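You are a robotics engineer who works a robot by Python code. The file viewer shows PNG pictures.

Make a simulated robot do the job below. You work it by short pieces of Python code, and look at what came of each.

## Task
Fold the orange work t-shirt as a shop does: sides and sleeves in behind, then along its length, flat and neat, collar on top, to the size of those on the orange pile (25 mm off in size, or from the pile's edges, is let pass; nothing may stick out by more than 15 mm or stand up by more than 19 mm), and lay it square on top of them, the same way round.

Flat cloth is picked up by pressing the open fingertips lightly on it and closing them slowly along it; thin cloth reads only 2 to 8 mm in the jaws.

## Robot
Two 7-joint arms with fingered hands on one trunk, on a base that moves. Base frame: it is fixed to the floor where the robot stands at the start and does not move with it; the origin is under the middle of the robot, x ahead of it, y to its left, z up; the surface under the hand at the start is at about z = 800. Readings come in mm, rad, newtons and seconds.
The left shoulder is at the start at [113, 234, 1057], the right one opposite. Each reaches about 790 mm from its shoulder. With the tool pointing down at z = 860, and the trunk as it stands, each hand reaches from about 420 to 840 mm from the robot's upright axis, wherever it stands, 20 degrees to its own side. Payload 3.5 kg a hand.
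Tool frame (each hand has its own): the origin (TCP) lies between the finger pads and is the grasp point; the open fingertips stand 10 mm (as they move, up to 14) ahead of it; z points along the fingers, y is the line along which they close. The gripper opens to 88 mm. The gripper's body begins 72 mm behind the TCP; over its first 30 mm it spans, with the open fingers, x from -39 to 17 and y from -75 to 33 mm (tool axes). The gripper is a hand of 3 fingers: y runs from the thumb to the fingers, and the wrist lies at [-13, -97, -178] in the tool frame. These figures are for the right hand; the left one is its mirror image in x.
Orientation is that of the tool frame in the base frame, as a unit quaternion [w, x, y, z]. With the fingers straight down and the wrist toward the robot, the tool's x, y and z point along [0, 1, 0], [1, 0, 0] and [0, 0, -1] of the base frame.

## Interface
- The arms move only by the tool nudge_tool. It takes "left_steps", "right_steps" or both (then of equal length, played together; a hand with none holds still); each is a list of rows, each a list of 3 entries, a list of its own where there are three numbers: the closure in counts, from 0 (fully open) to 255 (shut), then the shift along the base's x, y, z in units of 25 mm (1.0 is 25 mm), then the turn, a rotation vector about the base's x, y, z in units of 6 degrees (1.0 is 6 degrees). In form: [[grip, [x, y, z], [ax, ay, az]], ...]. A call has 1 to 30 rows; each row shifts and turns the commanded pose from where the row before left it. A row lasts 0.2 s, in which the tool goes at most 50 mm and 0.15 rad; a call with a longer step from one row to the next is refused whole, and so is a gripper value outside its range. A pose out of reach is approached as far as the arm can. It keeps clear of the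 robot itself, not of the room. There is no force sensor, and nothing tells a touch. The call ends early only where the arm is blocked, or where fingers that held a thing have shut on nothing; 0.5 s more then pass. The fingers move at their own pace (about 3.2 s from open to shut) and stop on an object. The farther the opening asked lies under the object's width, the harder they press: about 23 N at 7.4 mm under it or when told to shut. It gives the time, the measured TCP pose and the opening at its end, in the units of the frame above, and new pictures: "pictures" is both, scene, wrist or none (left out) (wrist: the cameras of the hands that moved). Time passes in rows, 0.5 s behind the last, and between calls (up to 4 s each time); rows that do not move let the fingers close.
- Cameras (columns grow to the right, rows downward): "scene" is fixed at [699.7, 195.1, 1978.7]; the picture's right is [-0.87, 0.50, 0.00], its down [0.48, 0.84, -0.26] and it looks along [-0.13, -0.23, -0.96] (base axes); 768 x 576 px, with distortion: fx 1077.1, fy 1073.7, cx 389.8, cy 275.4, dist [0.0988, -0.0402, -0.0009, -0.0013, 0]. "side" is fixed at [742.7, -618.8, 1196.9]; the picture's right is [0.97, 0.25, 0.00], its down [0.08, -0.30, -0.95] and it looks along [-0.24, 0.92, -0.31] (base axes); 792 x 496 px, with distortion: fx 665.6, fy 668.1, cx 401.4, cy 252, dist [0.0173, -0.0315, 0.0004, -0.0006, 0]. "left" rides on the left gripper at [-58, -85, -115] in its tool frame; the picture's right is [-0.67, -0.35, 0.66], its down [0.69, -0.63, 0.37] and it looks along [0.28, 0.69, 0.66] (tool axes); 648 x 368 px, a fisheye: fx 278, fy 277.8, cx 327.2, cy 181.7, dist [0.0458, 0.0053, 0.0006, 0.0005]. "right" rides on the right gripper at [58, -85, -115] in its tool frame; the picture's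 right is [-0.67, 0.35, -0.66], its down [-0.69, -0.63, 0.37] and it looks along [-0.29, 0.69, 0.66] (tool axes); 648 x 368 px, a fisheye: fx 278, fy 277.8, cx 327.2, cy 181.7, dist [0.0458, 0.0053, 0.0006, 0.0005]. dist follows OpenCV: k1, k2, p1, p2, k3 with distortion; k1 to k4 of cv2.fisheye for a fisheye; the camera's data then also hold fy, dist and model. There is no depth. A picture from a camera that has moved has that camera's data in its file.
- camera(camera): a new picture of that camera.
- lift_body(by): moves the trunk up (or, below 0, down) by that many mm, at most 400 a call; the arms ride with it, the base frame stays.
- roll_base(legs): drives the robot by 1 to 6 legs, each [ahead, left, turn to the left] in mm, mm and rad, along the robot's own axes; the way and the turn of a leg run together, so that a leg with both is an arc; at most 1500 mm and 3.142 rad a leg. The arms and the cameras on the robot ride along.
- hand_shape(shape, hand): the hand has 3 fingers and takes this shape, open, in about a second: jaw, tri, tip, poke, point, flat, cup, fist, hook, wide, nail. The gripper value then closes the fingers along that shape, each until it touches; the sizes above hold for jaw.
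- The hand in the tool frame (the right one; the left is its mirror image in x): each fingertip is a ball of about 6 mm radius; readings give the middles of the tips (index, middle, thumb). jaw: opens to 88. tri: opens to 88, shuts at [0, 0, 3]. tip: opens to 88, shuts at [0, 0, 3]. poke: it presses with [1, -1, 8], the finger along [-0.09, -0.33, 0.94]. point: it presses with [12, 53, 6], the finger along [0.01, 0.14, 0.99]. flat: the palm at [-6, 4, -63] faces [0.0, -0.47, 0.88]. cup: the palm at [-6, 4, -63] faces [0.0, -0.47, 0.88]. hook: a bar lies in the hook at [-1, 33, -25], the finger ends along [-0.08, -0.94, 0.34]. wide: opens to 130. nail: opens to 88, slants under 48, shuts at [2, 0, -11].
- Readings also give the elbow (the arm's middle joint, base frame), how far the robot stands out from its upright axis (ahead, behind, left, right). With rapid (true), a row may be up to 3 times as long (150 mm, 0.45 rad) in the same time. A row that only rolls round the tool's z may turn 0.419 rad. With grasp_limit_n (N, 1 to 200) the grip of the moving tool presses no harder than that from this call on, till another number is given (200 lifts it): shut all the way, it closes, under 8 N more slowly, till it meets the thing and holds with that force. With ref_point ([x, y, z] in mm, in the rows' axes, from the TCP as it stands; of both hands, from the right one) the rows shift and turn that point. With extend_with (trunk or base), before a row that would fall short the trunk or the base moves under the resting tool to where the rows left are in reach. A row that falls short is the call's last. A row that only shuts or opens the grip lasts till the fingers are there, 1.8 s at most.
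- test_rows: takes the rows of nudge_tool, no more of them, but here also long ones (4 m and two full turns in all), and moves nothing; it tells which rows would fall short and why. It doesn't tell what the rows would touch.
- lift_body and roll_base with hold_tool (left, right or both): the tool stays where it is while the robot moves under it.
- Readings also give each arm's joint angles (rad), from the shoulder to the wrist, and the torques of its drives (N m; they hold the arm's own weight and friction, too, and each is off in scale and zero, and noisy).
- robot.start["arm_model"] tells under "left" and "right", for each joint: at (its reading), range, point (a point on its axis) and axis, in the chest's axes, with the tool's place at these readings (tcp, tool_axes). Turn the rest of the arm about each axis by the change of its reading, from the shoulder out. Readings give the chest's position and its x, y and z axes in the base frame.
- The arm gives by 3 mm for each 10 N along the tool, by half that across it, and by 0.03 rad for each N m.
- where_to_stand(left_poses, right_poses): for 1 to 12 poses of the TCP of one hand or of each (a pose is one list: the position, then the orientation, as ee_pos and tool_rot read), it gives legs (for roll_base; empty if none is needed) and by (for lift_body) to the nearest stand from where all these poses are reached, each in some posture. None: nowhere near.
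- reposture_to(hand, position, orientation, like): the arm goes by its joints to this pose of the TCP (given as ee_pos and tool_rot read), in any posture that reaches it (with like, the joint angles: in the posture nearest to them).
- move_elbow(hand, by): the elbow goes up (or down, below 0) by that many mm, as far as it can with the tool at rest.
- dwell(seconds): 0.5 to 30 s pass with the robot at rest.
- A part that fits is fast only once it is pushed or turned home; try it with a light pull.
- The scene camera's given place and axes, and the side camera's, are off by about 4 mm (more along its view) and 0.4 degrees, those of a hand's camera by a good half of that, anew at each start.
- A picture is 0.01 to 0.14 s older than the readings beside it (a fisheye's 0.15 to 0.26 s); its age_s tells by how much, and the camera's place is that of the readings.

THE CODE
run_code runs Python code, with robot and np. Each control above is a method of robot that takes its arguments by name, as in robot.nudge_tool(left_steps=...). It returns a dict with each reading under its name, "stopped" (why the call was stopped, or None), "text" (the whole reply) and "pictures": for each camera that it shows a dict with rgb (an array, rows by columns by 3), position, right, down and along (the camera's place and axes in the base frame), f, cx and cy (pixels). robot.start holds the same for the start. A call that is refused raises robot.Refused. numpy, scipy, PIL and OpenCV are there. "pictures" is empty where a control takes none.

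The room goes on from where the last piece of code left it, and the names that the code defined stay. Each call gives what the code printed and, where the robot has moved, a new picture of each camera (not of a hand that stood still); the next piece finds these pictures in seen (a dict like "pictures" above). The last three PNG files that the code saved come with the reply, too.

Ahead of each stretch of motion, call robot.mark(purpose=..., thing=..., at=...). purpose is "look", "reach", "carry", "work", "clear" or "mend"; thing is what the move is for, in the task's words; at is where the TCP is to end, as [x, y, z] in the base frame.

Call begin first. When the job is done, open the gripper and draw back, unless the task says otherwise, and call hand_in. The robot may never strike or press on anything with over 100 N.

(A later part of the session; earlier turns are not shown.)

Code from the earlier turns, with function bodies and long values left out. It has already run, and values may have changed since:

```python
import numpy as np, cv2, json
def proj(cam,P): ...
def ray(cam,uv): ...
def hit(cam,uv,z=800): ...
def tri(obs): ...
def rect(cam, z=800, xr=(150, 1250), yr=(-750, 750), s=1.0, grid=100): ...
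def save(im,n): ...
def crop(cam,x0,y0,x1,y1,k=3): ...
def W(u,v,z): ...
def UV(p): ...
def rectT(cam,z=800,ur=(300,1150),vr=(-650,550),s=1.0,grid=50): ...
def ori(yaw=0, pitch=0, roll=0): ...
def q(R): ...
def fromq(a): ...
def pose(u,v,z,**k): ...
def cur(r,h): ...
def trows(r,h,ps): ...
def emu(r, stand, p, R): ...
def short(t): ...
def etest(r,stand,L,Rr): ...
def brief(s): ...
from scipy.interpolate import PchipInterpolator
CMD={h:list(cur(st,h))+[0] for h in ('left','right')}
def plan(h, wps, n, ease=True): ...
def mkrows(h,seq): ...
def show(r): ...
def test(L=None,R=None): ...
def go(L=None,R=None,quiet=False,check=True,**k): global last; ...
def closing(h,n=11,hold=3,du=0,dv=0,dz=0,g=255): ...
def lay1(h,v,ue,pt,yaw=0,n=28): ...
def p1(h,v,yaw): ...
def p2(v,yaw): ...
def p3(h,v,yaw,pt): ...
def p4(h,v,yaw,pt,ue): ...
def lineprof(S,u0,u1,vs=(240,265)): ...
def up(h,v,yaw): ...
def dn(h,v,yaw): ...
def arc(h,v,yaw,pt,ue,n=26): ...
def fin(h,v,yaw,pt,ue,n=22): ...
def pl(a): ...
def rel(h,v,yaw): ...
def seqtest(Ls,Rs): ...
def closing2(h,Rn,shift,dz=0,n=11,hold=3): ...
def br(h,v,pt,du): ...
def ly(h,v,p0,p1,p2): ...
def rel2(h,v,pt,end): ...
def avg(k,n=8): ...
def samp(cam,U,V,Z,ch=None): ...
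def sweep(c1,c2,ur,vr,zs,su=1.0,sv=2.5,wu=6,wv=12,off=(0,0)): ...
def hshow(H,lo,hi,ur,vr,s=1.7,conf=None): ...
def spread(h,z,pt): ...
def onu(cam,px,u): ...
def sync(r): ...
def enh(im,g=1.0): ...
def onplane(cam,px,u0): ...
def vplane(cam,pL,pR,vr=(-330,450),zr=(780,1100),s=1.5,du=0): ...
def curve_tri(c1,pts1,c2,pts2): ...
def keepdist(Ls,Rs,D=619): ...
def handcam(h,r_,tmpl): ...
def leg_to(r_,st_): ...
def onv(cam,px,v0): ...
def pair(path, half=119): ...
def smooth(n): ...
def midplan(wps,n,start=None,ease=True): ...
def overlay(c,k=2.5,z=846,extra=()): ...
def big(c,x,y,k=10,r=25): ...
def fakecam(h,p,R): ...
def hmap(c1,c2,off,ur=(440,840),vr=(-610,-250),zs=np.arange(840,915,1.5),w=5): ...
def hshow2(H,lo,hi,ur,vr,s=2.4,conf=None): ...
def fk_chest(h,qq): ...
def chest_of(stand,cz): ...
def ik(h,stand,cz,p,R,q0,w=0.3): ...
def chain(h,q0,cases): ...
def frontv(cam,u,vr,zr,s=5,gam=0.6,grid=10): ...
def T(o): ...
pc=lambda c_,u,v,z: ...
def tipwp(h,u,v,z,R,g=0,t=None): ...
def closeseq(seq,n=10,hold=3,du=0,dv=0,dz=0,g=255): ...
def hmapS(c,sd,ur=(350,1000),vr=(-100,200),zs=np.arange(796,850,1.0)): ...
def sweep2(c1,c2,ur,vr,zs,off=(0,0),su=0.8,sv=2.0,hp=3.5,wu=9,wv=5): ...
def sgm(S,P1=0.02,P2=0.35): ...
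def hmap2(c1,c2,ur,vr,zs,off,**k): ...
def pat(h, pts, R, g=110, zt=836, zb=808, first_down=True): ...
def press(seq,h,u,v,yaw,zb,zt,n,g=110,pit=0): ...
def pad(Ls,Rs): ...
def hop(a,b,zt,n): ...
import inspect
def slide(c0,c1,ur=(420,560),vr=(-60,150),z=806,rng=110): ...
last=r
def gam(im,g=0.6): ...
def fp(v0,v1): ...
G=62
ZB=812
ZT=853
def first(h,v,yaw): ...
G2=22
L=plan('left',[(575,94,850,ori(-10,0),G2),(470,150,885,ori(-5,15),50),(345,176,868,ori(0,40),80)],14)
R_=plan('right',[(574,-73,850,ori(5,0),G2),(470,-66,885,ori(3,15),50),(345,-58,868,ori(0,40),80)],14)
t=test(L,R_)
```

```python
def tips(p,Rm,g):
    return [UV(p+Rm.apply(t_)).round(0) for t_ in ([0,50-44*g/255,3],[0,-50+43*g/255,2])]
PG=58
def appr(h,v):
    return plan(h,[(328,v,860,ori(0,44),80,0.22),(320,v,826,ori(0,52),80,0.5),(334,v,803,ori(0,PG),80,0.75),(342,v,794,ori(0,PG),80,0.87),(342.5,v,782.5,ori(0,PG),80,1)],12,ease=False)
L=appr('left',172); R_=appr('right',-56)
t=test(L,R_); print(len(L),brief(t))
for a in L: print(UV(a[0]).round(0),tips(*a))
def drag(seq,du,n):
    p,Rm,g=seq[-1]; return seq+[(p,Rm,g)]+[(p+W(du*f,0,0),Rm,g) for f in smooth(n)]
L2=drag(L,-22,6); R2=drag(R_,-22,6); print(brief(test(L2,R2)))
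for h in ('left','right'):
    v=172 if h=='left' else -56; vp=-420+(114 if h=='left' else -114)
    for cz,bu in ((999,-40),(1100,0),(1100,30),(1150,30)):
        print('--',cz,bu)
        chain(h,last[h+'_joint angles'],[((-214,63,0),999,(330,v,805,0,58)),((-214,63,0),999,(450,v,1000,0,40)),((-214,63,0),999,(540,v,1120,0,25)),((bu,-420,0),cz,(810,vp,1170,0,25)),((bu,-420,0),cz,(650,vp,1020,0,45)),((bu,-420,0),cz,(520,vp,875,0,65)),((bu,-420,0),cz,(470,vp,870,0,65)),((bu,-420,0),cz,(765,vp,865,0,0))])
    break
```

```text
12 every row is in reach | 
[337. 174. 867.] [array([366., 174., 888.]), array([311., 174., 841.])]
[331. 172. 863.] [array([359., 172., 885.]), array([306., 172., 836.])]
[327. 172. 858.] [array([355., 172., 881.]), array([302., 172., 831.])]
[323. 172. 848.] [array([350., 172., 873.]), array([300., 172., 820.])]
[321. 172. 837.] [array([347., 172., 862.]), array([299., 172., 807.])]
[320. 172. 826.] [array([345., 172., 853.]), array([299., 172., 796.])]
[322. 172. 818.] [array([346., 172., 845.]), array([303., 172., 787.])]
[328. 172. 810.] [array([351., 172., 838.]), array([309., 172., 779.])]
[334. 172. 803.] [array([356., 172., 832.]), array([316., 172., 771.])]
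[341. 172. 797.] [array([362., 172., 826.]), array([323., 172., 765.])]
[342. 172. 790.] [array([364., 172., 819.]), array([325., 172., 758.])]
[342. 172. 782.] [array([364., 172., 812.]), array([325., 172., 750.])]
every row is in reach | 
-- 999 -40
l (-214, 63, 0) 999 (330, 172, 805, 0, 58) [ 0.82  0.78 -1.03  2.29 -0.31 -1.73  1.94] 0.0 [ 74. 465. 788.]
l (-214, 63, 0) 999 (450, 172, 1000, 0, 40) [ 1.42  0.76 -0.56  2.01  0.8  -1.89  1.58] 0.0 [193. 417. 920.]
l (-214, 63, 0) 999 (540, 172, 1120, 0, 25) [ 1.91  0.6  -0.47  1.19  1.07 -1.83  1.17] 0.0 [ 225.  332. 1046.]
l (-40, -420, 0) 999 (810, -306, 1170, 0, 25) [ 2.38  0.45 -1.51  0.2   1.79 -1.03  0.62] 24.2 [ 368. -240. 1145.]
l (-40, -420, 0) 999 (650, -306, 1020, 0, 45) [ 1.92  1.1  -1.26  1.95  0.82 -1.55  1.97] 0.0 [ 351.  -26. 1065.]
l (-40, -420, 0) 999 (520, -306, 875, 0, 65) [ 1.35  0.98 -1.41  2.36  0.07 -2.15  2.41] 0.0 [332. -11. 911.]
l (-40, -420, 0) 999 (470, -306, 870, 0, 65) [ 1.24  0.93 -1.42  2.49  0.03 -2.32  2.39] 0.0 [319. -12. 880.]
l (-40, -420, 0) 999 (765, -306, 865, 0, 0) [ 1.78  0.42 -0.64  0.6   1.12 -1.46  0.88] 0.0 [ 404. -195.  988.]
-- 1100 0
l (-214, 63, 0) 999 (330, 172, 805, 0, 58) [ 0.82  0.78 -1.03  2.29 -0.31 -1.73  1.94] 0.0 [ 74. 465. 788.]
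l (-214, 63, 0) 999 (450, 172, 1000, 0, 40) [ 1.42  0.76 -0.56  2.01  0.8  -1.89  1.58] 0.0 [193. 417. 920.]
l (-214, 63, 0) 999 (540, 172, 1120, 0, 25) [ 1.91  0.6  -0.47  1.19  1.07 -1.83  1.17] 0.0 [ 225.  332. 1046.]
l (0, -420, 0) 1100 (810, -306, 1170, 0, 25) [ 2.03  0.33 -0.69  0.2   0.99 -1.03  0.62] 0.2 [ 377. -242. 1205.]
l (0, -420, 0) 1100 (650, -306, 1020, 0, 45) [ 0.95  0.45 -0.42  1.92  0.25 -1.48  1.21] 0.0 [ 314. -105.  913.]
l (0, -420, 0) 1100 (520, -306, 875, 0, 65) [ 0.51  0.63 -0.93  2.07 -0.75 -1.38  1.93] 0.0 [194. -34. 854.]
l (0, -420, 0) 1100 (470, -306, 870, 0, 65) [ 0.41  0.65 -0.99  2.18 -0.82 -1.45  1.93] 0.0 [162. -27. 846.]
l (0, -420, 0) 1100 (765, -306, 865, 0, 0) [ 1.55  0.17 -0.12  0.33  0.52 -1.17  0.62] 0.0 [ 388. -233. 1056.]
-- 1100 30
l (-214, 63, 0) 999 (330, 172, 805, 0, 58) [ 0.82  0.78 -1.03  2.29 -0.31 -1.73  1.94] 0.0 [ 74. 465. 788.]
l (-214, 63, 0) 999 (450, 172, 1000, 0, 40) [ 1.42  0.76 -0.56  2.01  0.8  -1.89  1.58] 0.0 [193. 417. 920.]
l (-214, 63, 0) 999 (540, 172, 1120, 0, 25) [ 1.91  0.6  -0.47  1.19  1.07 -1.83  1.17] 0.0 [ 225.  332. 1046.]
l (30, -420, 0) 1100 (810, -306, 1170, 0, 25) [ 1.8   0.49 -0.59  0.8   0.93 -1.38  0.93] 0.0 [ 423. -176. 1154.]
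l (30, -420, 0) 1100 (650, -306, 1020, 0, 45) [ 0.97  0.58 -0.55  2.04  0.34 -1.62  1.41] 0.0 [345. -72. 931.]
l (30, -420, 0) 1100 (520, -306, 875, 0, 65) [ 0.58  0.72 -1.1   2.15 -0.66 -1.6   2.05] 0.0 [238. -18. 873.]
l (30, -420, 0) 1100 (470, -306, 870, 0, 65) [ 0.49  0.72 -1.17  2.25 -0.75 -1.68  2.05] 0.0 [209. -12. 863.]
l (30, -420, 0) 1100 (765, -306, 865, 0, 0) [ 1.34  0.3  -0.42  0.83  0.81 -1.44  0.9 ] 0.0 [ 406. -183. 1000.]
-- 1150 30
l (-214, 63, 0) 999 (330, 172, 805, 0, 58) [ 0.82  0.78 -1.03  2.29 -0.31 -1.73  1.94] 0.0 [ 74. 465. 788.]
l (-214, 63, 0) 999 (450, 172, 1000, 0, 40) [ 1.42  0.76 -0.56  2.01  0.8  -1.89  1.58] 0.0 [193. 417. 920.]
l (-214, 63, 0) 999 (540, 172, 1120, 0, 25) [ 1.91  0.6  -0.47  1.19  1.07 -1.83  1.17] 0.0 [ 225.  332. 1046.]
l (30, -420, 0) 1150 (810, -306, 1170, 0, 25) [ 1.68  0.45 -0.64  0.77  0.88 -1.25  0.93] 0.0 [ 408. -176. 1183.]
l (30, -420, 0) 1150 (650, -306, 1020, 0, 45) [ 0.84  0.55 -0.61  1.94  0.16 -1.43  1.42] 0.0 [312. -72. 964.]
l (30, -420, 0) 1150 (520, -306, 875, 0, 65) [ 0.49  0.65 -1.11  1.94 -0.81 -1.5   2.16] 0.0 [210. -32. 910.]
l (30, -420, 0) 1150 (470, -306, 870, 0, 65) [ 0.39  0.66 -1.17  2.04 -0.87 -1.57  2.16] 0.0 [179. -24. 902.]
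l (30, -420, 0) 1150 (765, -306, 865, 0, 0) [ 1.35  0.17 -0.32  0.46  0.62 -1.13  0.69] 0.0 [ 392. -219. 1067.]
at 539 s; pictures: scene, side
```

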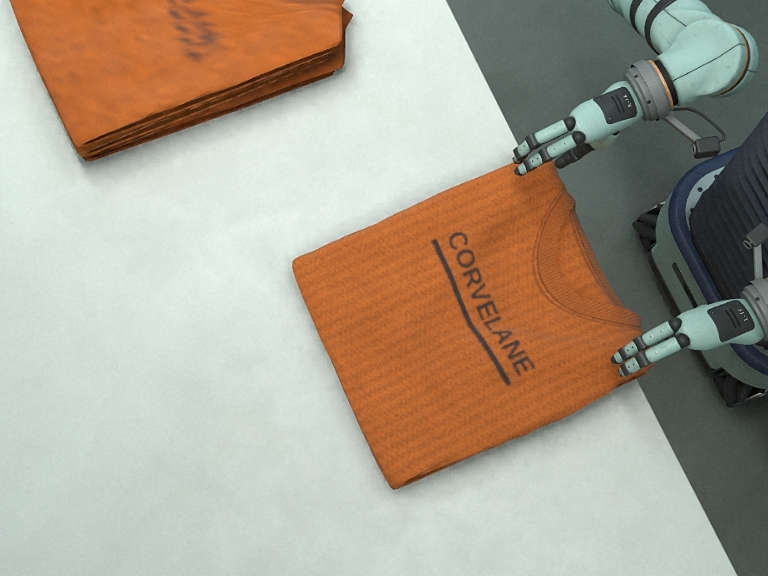

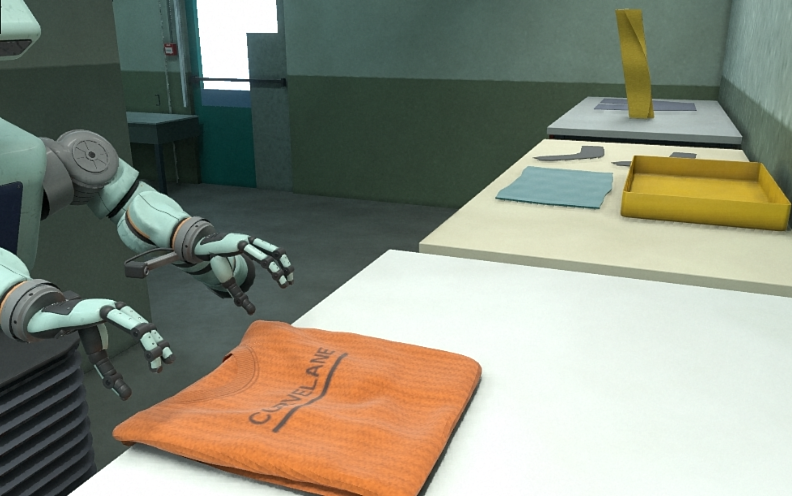

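```python
robot.mark(purpose='reach',thing='orange work t-shirt, near corners',at=W(342.5,172,782.5).tolist())
r=go(L,R_)
for h in ('left','right'):
    p,Rm=cur(r,h); print(h,np.round(UV(p),1),[np.round(UV(p+Rm.apply(t)),1).tolist() for t in r[h+'_fingertips']])
```

```text
left uvz [340.7 173.2 784. ] err [-1.8  1.2  1.5] rot [ 0.3 -0.2 -0. ] w 61.9 tips [[-4.9, 38.2, 2.9], [9.8, 36.6, 2.5], [0.3, -37.1, 3.0]] 
   q [0.785, 0.771, -1.002, 2.217, -0.391, -1.634, 1.941] tq [10.29, 1.71, 2.35, 2.81, 0.13, 0.05, 0.1]
right uvz [340.7 -55.7 784. ] err [-1.8  0.3  1.5] rot [ 0.2 -0.3  0. ] w 62.3 tips [[5.2, 35.4, 3.2], [-9.5, 36.9, 3.3], [0.1, -36.2, 3.1]] 
   q [0.784, 0.768, -0.998, 2.211, -0.401, -1.614, 1.941] tq [7.14, 3.52, 2.58, 1.82, 0.08, 0.08, 0.01]
t 541.9 stopped None chest [-130.5, 74.9, 999.2] base [-205.8, 86.7, -0.122]
left [340.7 173.2 784. ] [[363.3, 168.1, 814.9], [362.1, 182.8, 813.8], [323.6, 173.7, 750.9]]
right [340.7 -55.7 784. ] [[362.0, -50.6, 812.4], [362.9, -65.3, 813.6], [324.3, -55.5, 751.6]]
at 542 s; pictures: scene, right, left, side
```

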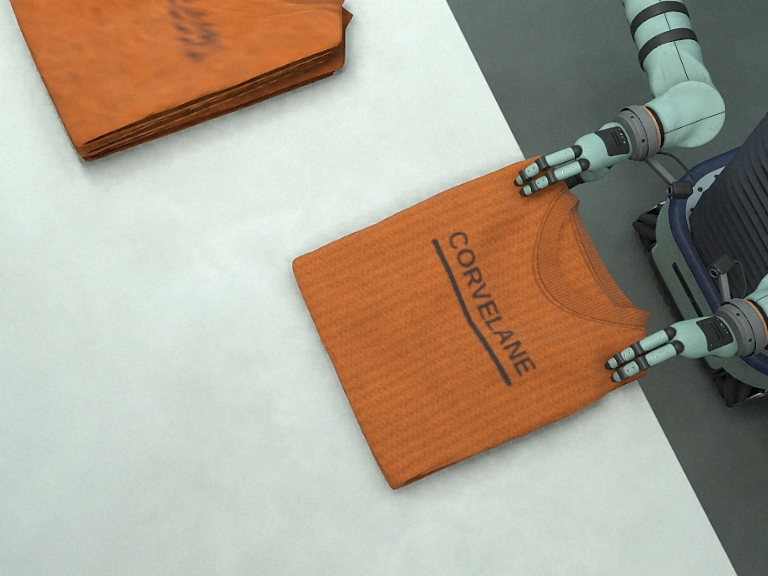

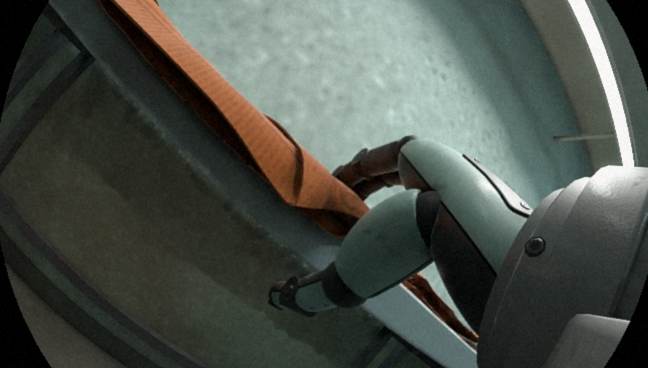

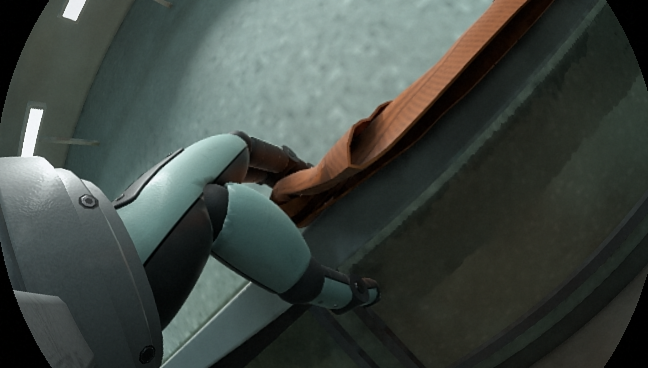

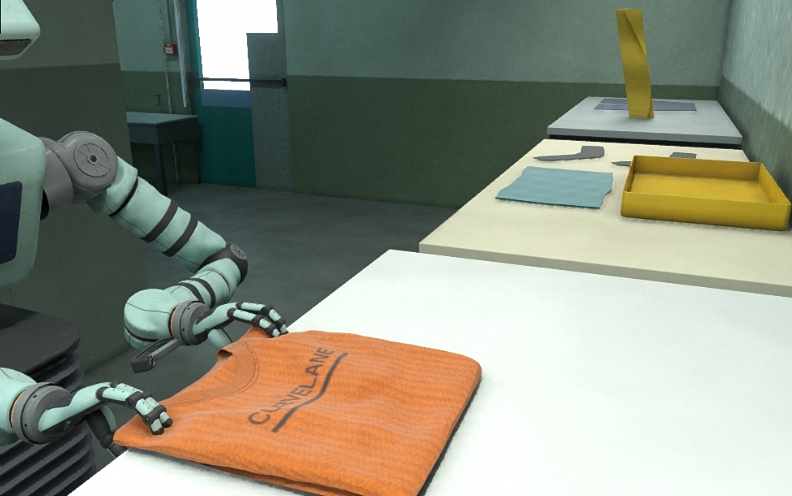

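```python
robot.mark(purpose='reach',thing='orange work t-shirt, near corners',at=W(322,172,782).tolist())
def dr(h,du,n,dz=0):
    p,Rm,g=CMD[h]; return [(p+W(du*f,0,dz),Rm,g) for f in smooth(n)]
r=go(dr('left',-20,6,-0.7),dr('right',-20,6,-0.7))
for h in ('left','right'):
    p,Rm=cur(r,h); print(h,np.round(UV(p),1),[np.round(UV(p+Rm.apply(t)),1).tolist() for t in r[h+'_fingertips']])
cs8=avg('scene',4); save(enh(rectT(cs8,818,(260,680),(-130,230),2.5,50)),'a.png')
cl8=avg('left',6); cr8=avg('right',6)
save(np.vstack([frontv(cl8,310,(60,215),(740,860),5),frontv(cr8,310,(-100,55),(740,860),5)]),'c.png')
```

```text
left uvz [320.5 172.4 783.6] err [-2.   0.4  1.8] rot [-0.2 -0.2 -0. ] w 60.5 tips [[-4.5, 36.9, 3.9], [8.6, 35.8, 2.7], [0.3, -37.1, 3.0]] 
   q [0.752, 0.773, -1.026, 2.269, -0.412, -1.679, 1.95] tq [7.39, 2.16, 1.49, 2.6, 0.46, 0.02, 0.05]
right uvz [321.8 -56.3 784.2] err [-0.7 -0.3  2.4] rot [ 0.1 -0.4  0.1] w 61.4 tips [[4.9, 35.9, 3.5], [-8.8, 36.2, 3.2], [0.1, -36.2, 3.1]] 
   q [0.742, 0.766, -1.007, 2.262, -0.429, -1.642, 1.929] tq [4.07, 2.7, 1.15, 1.31, 0.58, 0.2, 0.01]
t 544.1 stopped None chest [-130.4, 74.9, 999.2] base [-205.7, 86.7, -0.122]
left [320.5 172.4 783.6] [[343.3, 168.0, 812.9], [341.7, 181.1, 812.6], [303.6, 172.6, 750.5]]
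right [321.8 -56.3 784.2] [[343.6, -51.5, 813.0], [343.5, -65.2, 813.3], [305.5, -56.2, 751.7]]
at 545 s; pictures: scene, right, left, side, a.png, c.png
```

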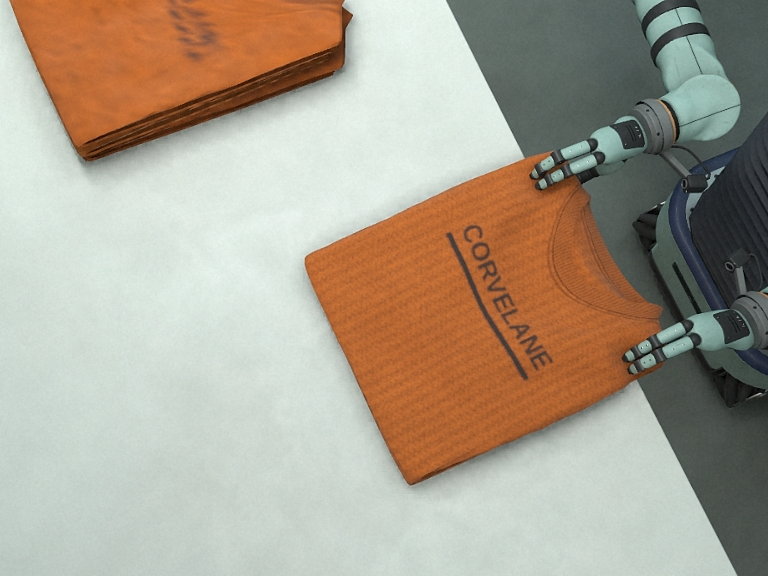

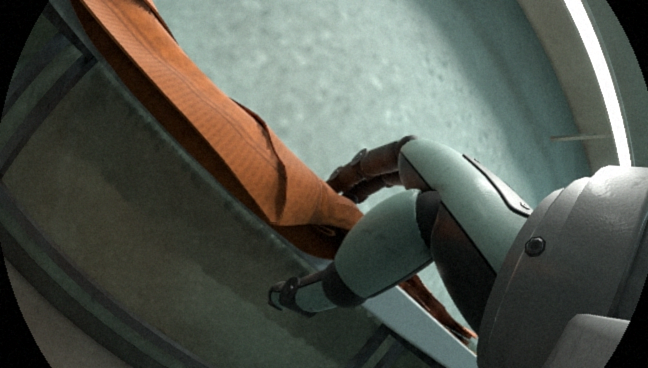

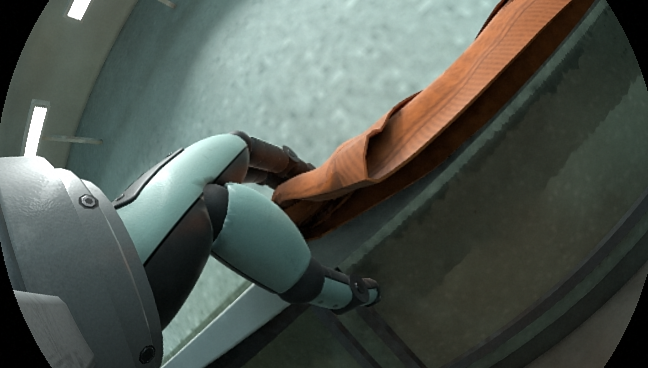

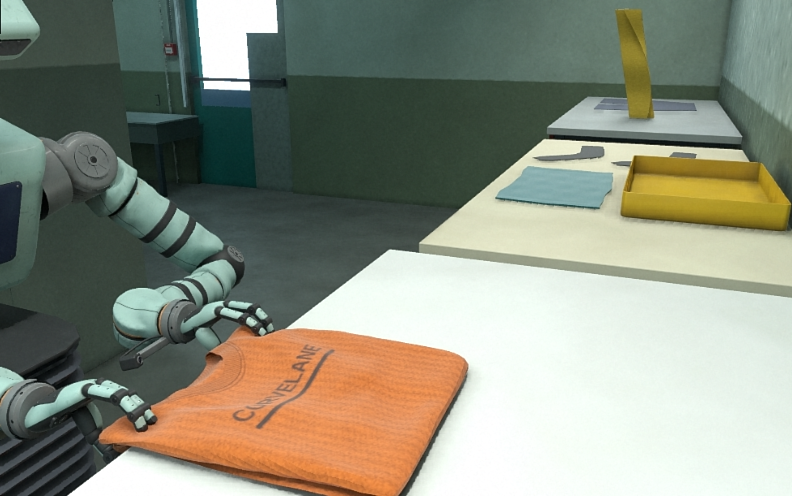

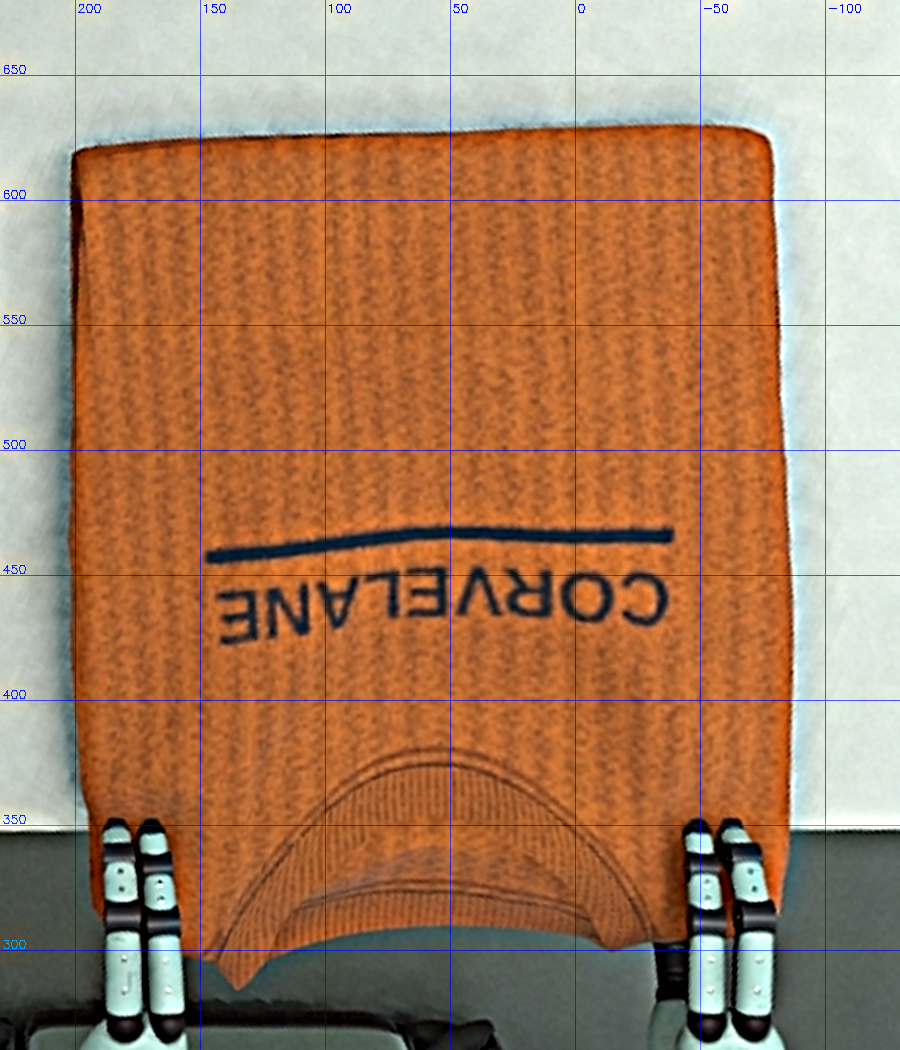

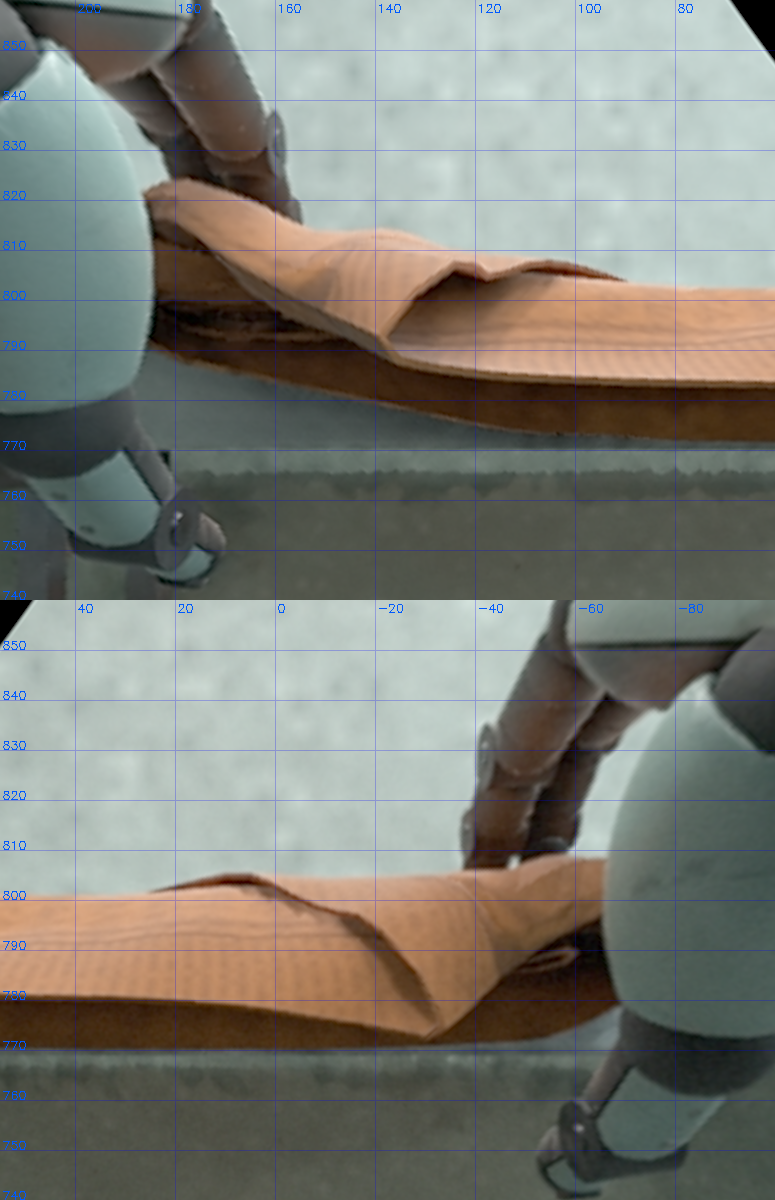

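```python
def ftpose(fu,fz,pit,g,v):
    a=np.radians(pit); yf=50-44*min(g,238)/255
    return (W(fu-yf*np.cos(a)-3*np.sin(a),v,fz-yf*np.sin(a)+3*np.cos(a)),ori(0,pit),g)
key=np.array([[0,344,811,58,80],[4,344,811.5,75,122],[8,342,812,71,188],[12,337.5,813.5,62,255]],float)
kk=PchipInterpolator(key[:,0],key[:,1:])(np.arange(1,13))
L=[ftpose(*k,172) for k in kk]; R_=[ftpose(*k,-56) for k in kk]
L+= [L[-1]]*3; R_+=[R_[-1]]*3
for a in L[:12]: print(UV(a[0]).round(0),round(a[2]),tips(*a))
t=test(L,R_); print(brief(t))
if 'every row is in reach' in t:
    robot.mark(purpose='reach',thing='orange work t-shirt, near corners',at=L[-1][0].tolist())
    r=go(L,R_,check=False)
    for h in ('left','right'):
        p,Rm=cur(r,h); print(h,np.round(UV(p),1),[np.round(UV(p+Rm.apply(t)),1).tolist() for t in r[h+'_fingertips']])
    cl8=avg('left',6); cr8=avg('right',6)
    save(np.vstack([frontv(cl8,320,(60,215),(750,860),5),frontv(cr8,320,(-100,55),(750,860),5)]),'c.png')
```

```text
[326. 172. 781.] 88 [array([344., 172., 811.]), array([313., 172., 748.])]
[330. 172. 781.] 98 [array([344., 172., 811.]), array([320., 172., 749.])]
[332. 172. 782.] 110 [array([344., 172., 811.]), array([325., 172., 752.])]
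[334. 172. 784.] 122 [array([344., 172., 812.]), array([328., 172., 755.])]
[334. 172. 787.] 136 [array([344., 172., 812.]), array([329., 172., 760.])]
[334. 172. 790.] 153 [array([343., 172., 812.]), array([329., 172., 766.])]
[334. 172. 793.] 171 [array([343., 172., 812.]), array([329., 172., 772.])]
[333. 172. 796.] 188 [array([342., 172., 812.]), array([329., 172., 778.])]
[333. 172. 800.] 205 [array([341., 172., 812.]), array([330., 172., 784.])]
[333. 172. 803.] 221 [array([340., 172., 813.]), array([330., 172., 790.])]
[332. 172. 806.] 238 [array([339., 172., 813.]), array([330., 172., 796.])]
[331. 172. 807.] 255 [array([336., 172., 811.]), array([329., 172., 800.])]
every row is in reach | 
left uvz [328.6 173.1 808.1] err [-2.   1.1  1.1] rot [-0.  -0.4 -0.1] w 8.1 tips [[-4.4, 19.0, 2.2], [9.3, 10.5, 6.3], [-0.9, -3.3, 1.6]] 
   q [0.778, 0.778, -1.005, 2.274, -0.454, -1.662, 1.934] tq [9.32, 1.8, 1.84, 3.27, 0.29, 0.06, 0.09]
right uvz [329.4 -55.6 809.1] err [-1.2  0.4  2.1] rot [ 0.  -0.5 -0. ] w 0.0 tips [[4.9, 8.5, 4.9], [-11.8, 8.5, 4.2], [-0.1, -9.1, 3.5]] 
   q [0.775, 0.771, -0.995, 2.269, -0.463, -1.642, 1.925] tq [4.59, 3.62, 1.1, 0.67, 0.74, 0.19, -0.02]
t 548.8 stopped None chest [-130.2, 75.1, 998.8] base [-205.7, 86.7, -0.122]
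left [328.6 173.1 808.1] [[339.4, 168.7, 823.9], [339.1, 182.4, 814.5], [328.5, 172.2, 804.4]]
right [329.4 -55.6 809.1] [[337.7, -50.7, 814.4], [337.1, -67.4, 814.7], [328.3, -55.7, 799.4]]
at 551 s; pictures: scene, right, left, side, c.png
```

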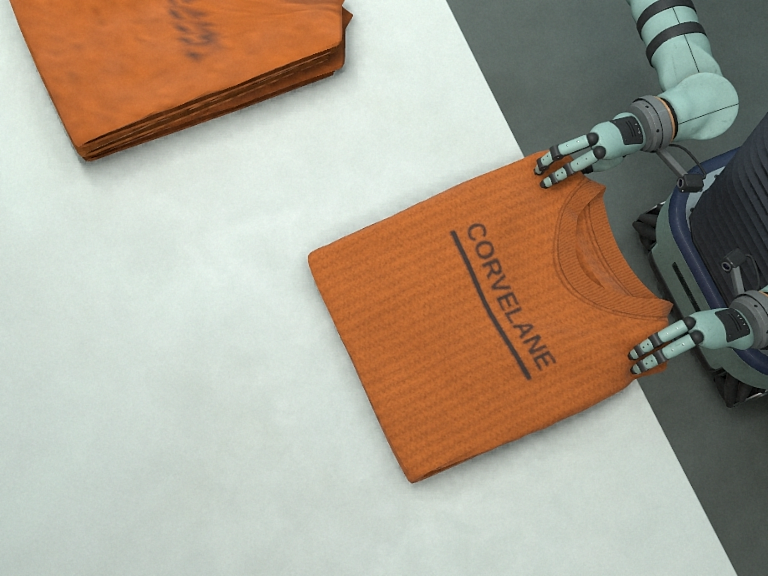

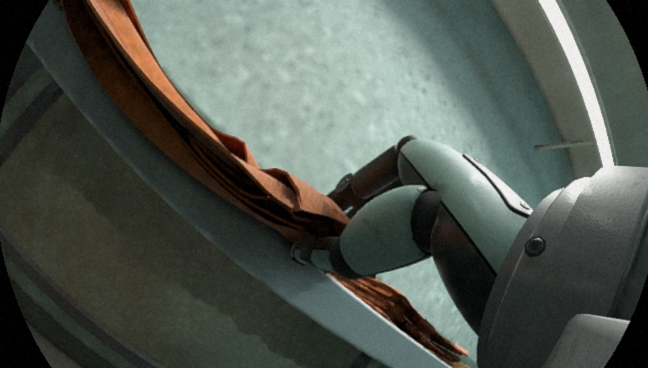

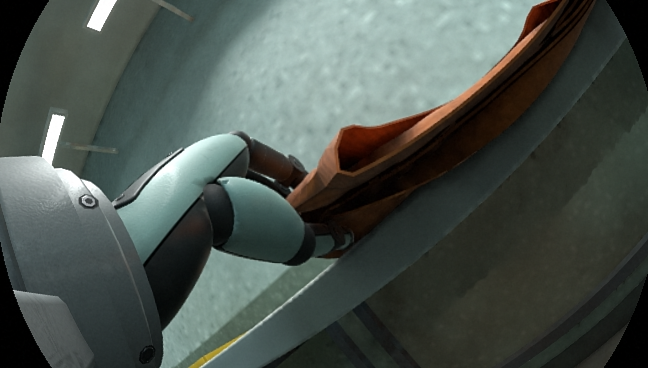

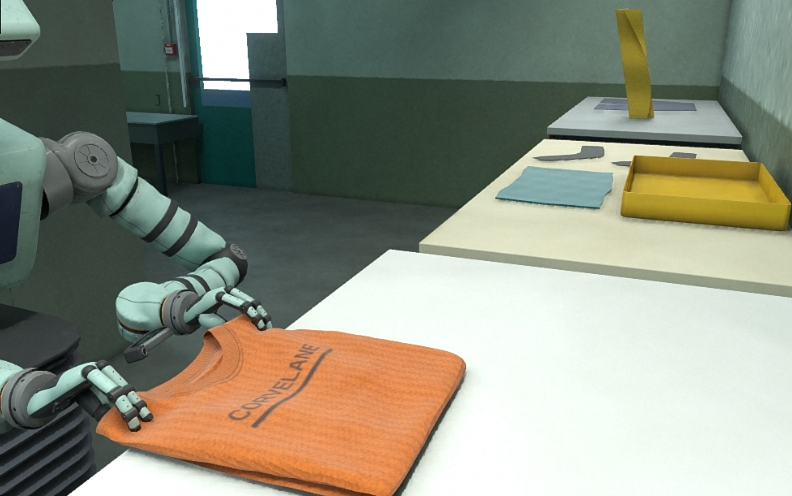

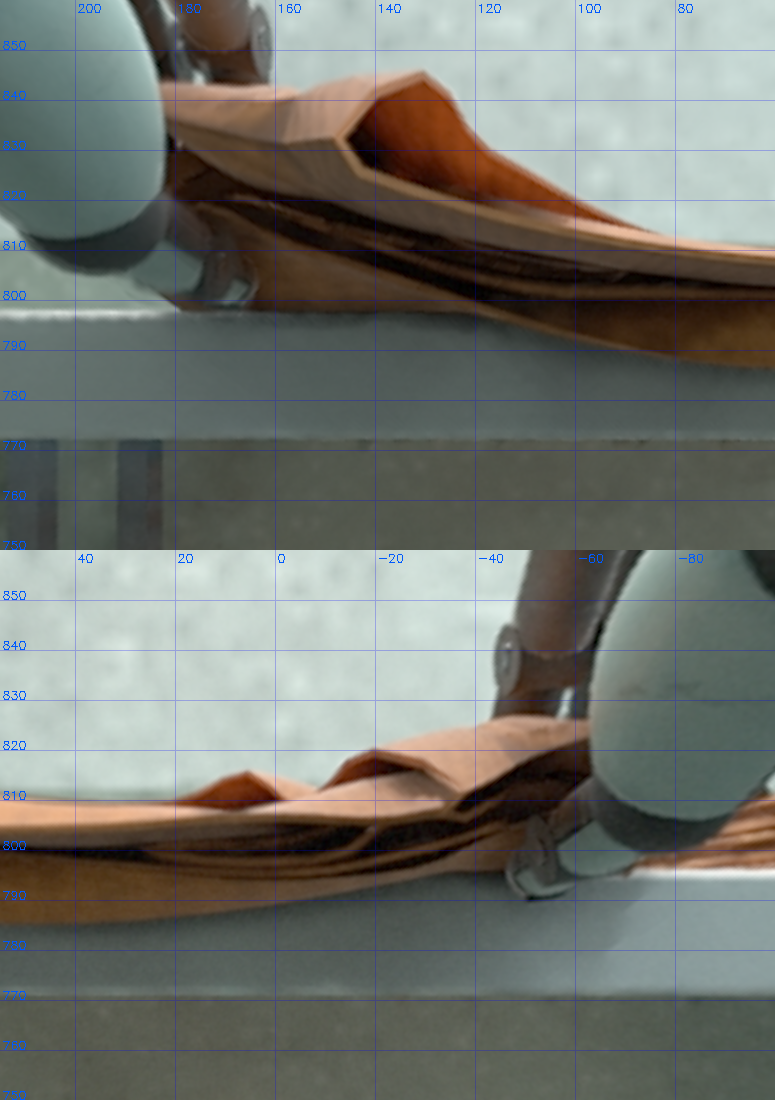

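```python
robot.mark(purpose='carry',thing='orange work t-shirt, folded',at=W(352,172,880).tolist())
L=plan('left',[(330,172,825,ori(0,61),255),(352,172,880,ori(0,54),255)],7); R_=plan('right',[(330,-56,825,ori(0,61),255),(352,-56,880,ori(0,54),255)],7)
r=go(L,R_)
```

```text
left uvz [350.8 172.2 880.3] err [-1.2  0.2  0.3] rot [ 0.  -0.4 -0. ] w 0.5 tips [[-4.0, 16.2, 2.5], [10.5, 7.8, 6.9], [-1.3, -2.1, 2.1]] 
   q [0.915, 0.74, -0.764, 2.393, 0.037, -1.785, 1.691] tq [12.37, 2.37, 2.61, 3.28, -0.7, -0.09, 0.13]
right uvz [351.1 -56.1 879.9] err [-0.9 -0.1 -0.1] rot [ 0.  -0.1  0. ] w 0.0 tips [[4.9, 8.5, 4.9], [-12.1, 6.4, 4.5], [-0.1, -9.1, 3.5]] 
   q [0.911, 0.731, -0.752, 2.388, 0.038, -1.768, 1.676] tq [9.18, 3.85, 3.88, 2.1, -0.72, -0.09, 0.06]
t 553.3 stopped None chest [-128.9, 74.7, 999.1] base [-205.8, 86.7, -0.122]
at 553 s; pictures: scene, right, left, side
```

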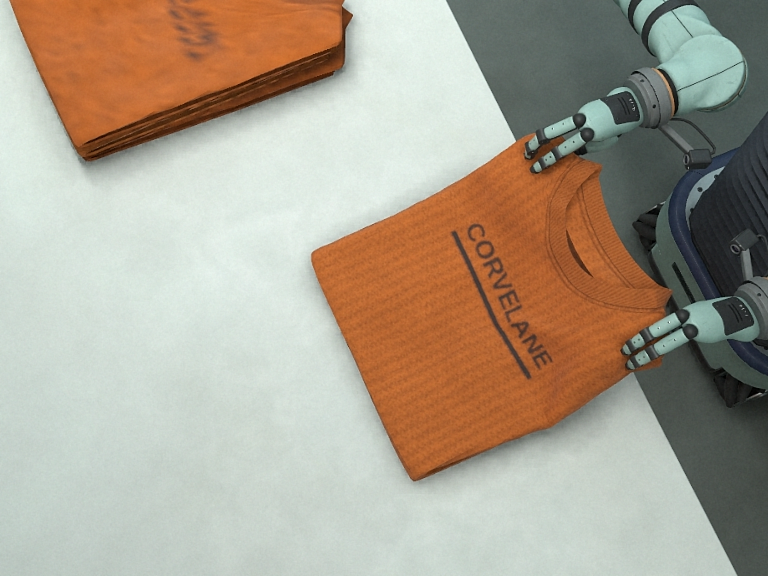

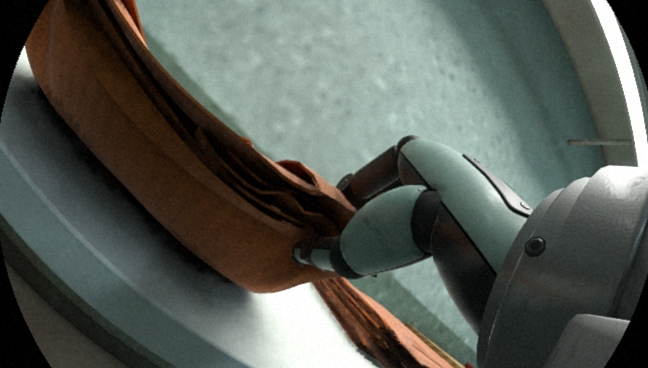

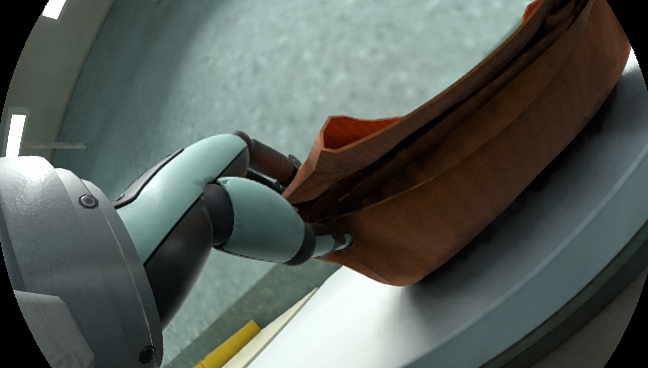

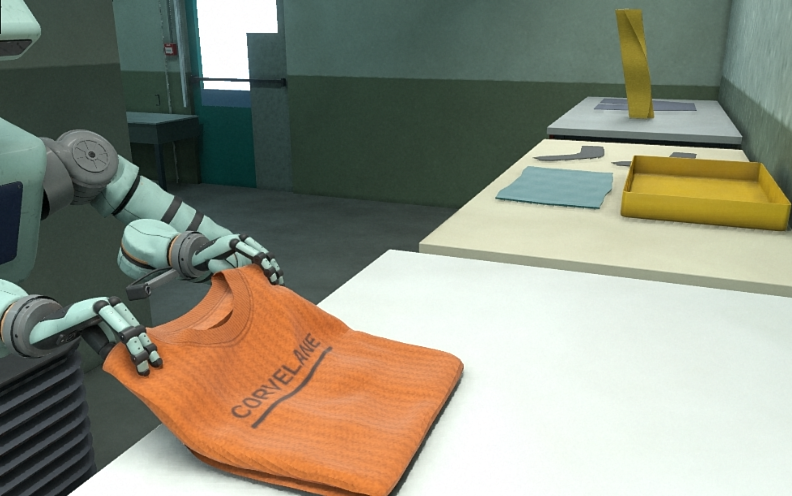

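```python
robot.mark(purpose='carry',thing='orange work t-shirt, folded',at=W(485,172,1100).tolist())
def lp(v): return [(376,v,950,ori(0,45),255),(425,v,1030,ori(0,34),255),(485,v,1100,ori(0,22),255)]
L=plan('left',lp(172),16); R_=plan('right',lp(-56),16)
r=go(L,R_)
```

```text
left uvz [ 484.3  172.7 1100. ] err [-0.7  0.7  0. ] rot [ 0.  -0.3 -0. ] w 0.0 tips [[-4.0, 16.2, 2.5], [10.5, 7.8, 6.9], [-1.7, -1.6, 2.6]] 
   q [1.758, 0.473, -0.188, 1.491, 1.108, -2.276, 1.309] tq [22.33, 2.35, 2.27, 2.36, -0.19, 0.05, 0.19]
right uvz [ 484.6  -55.8 1099.4] err [-0.4  0.2 -0.6] rot [-0.2 -0.5  0.1] w 0.0 tips [[4.7, 4.3, 4.0], [-5.1, 5.9, 3.7], [1.2, -10.7, 4.0]] 
   q [1.759, 0.466, -0.188, 1.484, 1.098, -2.258, 1.293] tq [15.79, 4.47, 2.85, 1.75, -0.39, 0.1, -0.01]
t 557.5 stopped None chest [-127.2, 74.4, 998.2] base [-205.7, 86.7, -0.122]
at 558 s; pictures: scene, right, left, side
```

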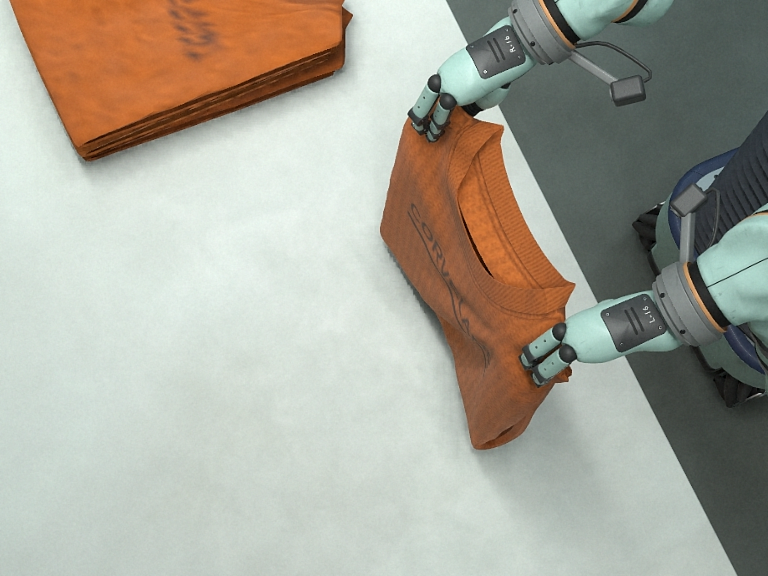

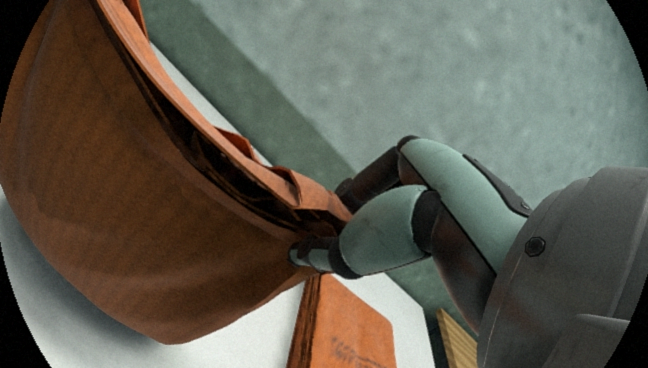

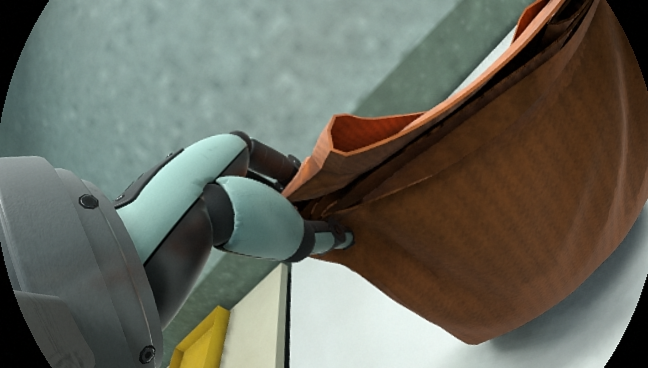

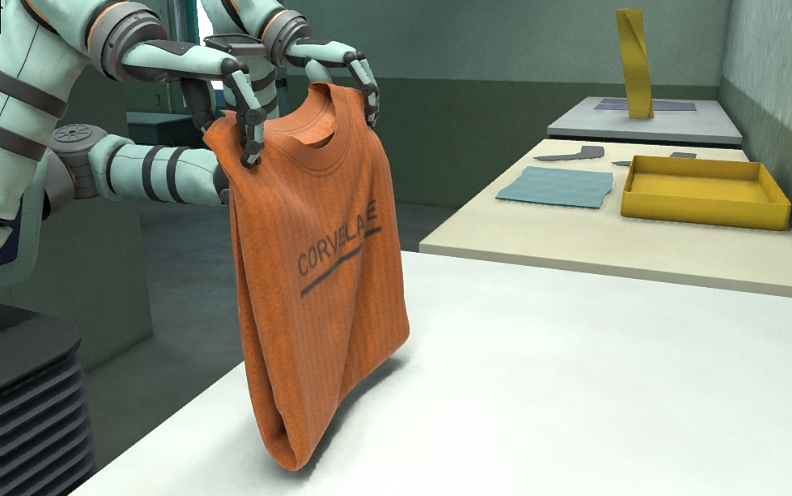

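```python
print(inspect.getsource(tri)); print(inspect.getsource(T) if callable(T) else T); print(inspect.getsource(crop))
cs9=avg('scene',6); cd9=avg('side',6); cl9=avg('left',4); cr9=avg('right',4)
print(proj(cr9,np.array(cd9['position'],float)))
save(np.hstack([cv2.resize(cs9['rgb'][90:470,360:620],None,fx=2.5,fy=2.5,interpolation=cv2.INTER_CUBIC),cv2.resize(cd9['rgb'][110:490,190:450],None,fx=2.5,fy=2.5,interpolation=cv2.INTER_CUBIC)]),'a.png')
save(np.vstack([cv2.resize(gam(cl9['rgb']),None,fx=1.8,fy=1.8,interpolation=cv2.INTER_CUBIC),cv2.resize(gam(cr9['rgb']),None,fx=1.8,fy=1.8,interpolation=cv2.INTER_CUBIC)]),'b.png')
```

```text
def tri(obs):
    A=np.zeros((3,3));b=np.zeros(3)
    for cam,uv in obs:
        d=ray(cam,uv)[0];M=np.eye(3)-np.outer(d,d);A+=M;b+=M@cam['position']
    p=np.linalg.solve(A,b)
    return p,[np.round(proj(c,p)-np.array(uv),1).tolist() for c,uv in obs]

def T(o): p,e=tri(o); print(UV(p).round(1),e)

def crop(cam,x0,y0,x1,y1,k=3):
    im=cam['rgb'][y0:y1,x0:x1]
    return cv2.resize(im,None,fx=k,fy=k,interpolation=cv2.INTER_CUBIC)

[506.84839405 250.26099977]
at 559 s; pictures: a.png, b.png
```

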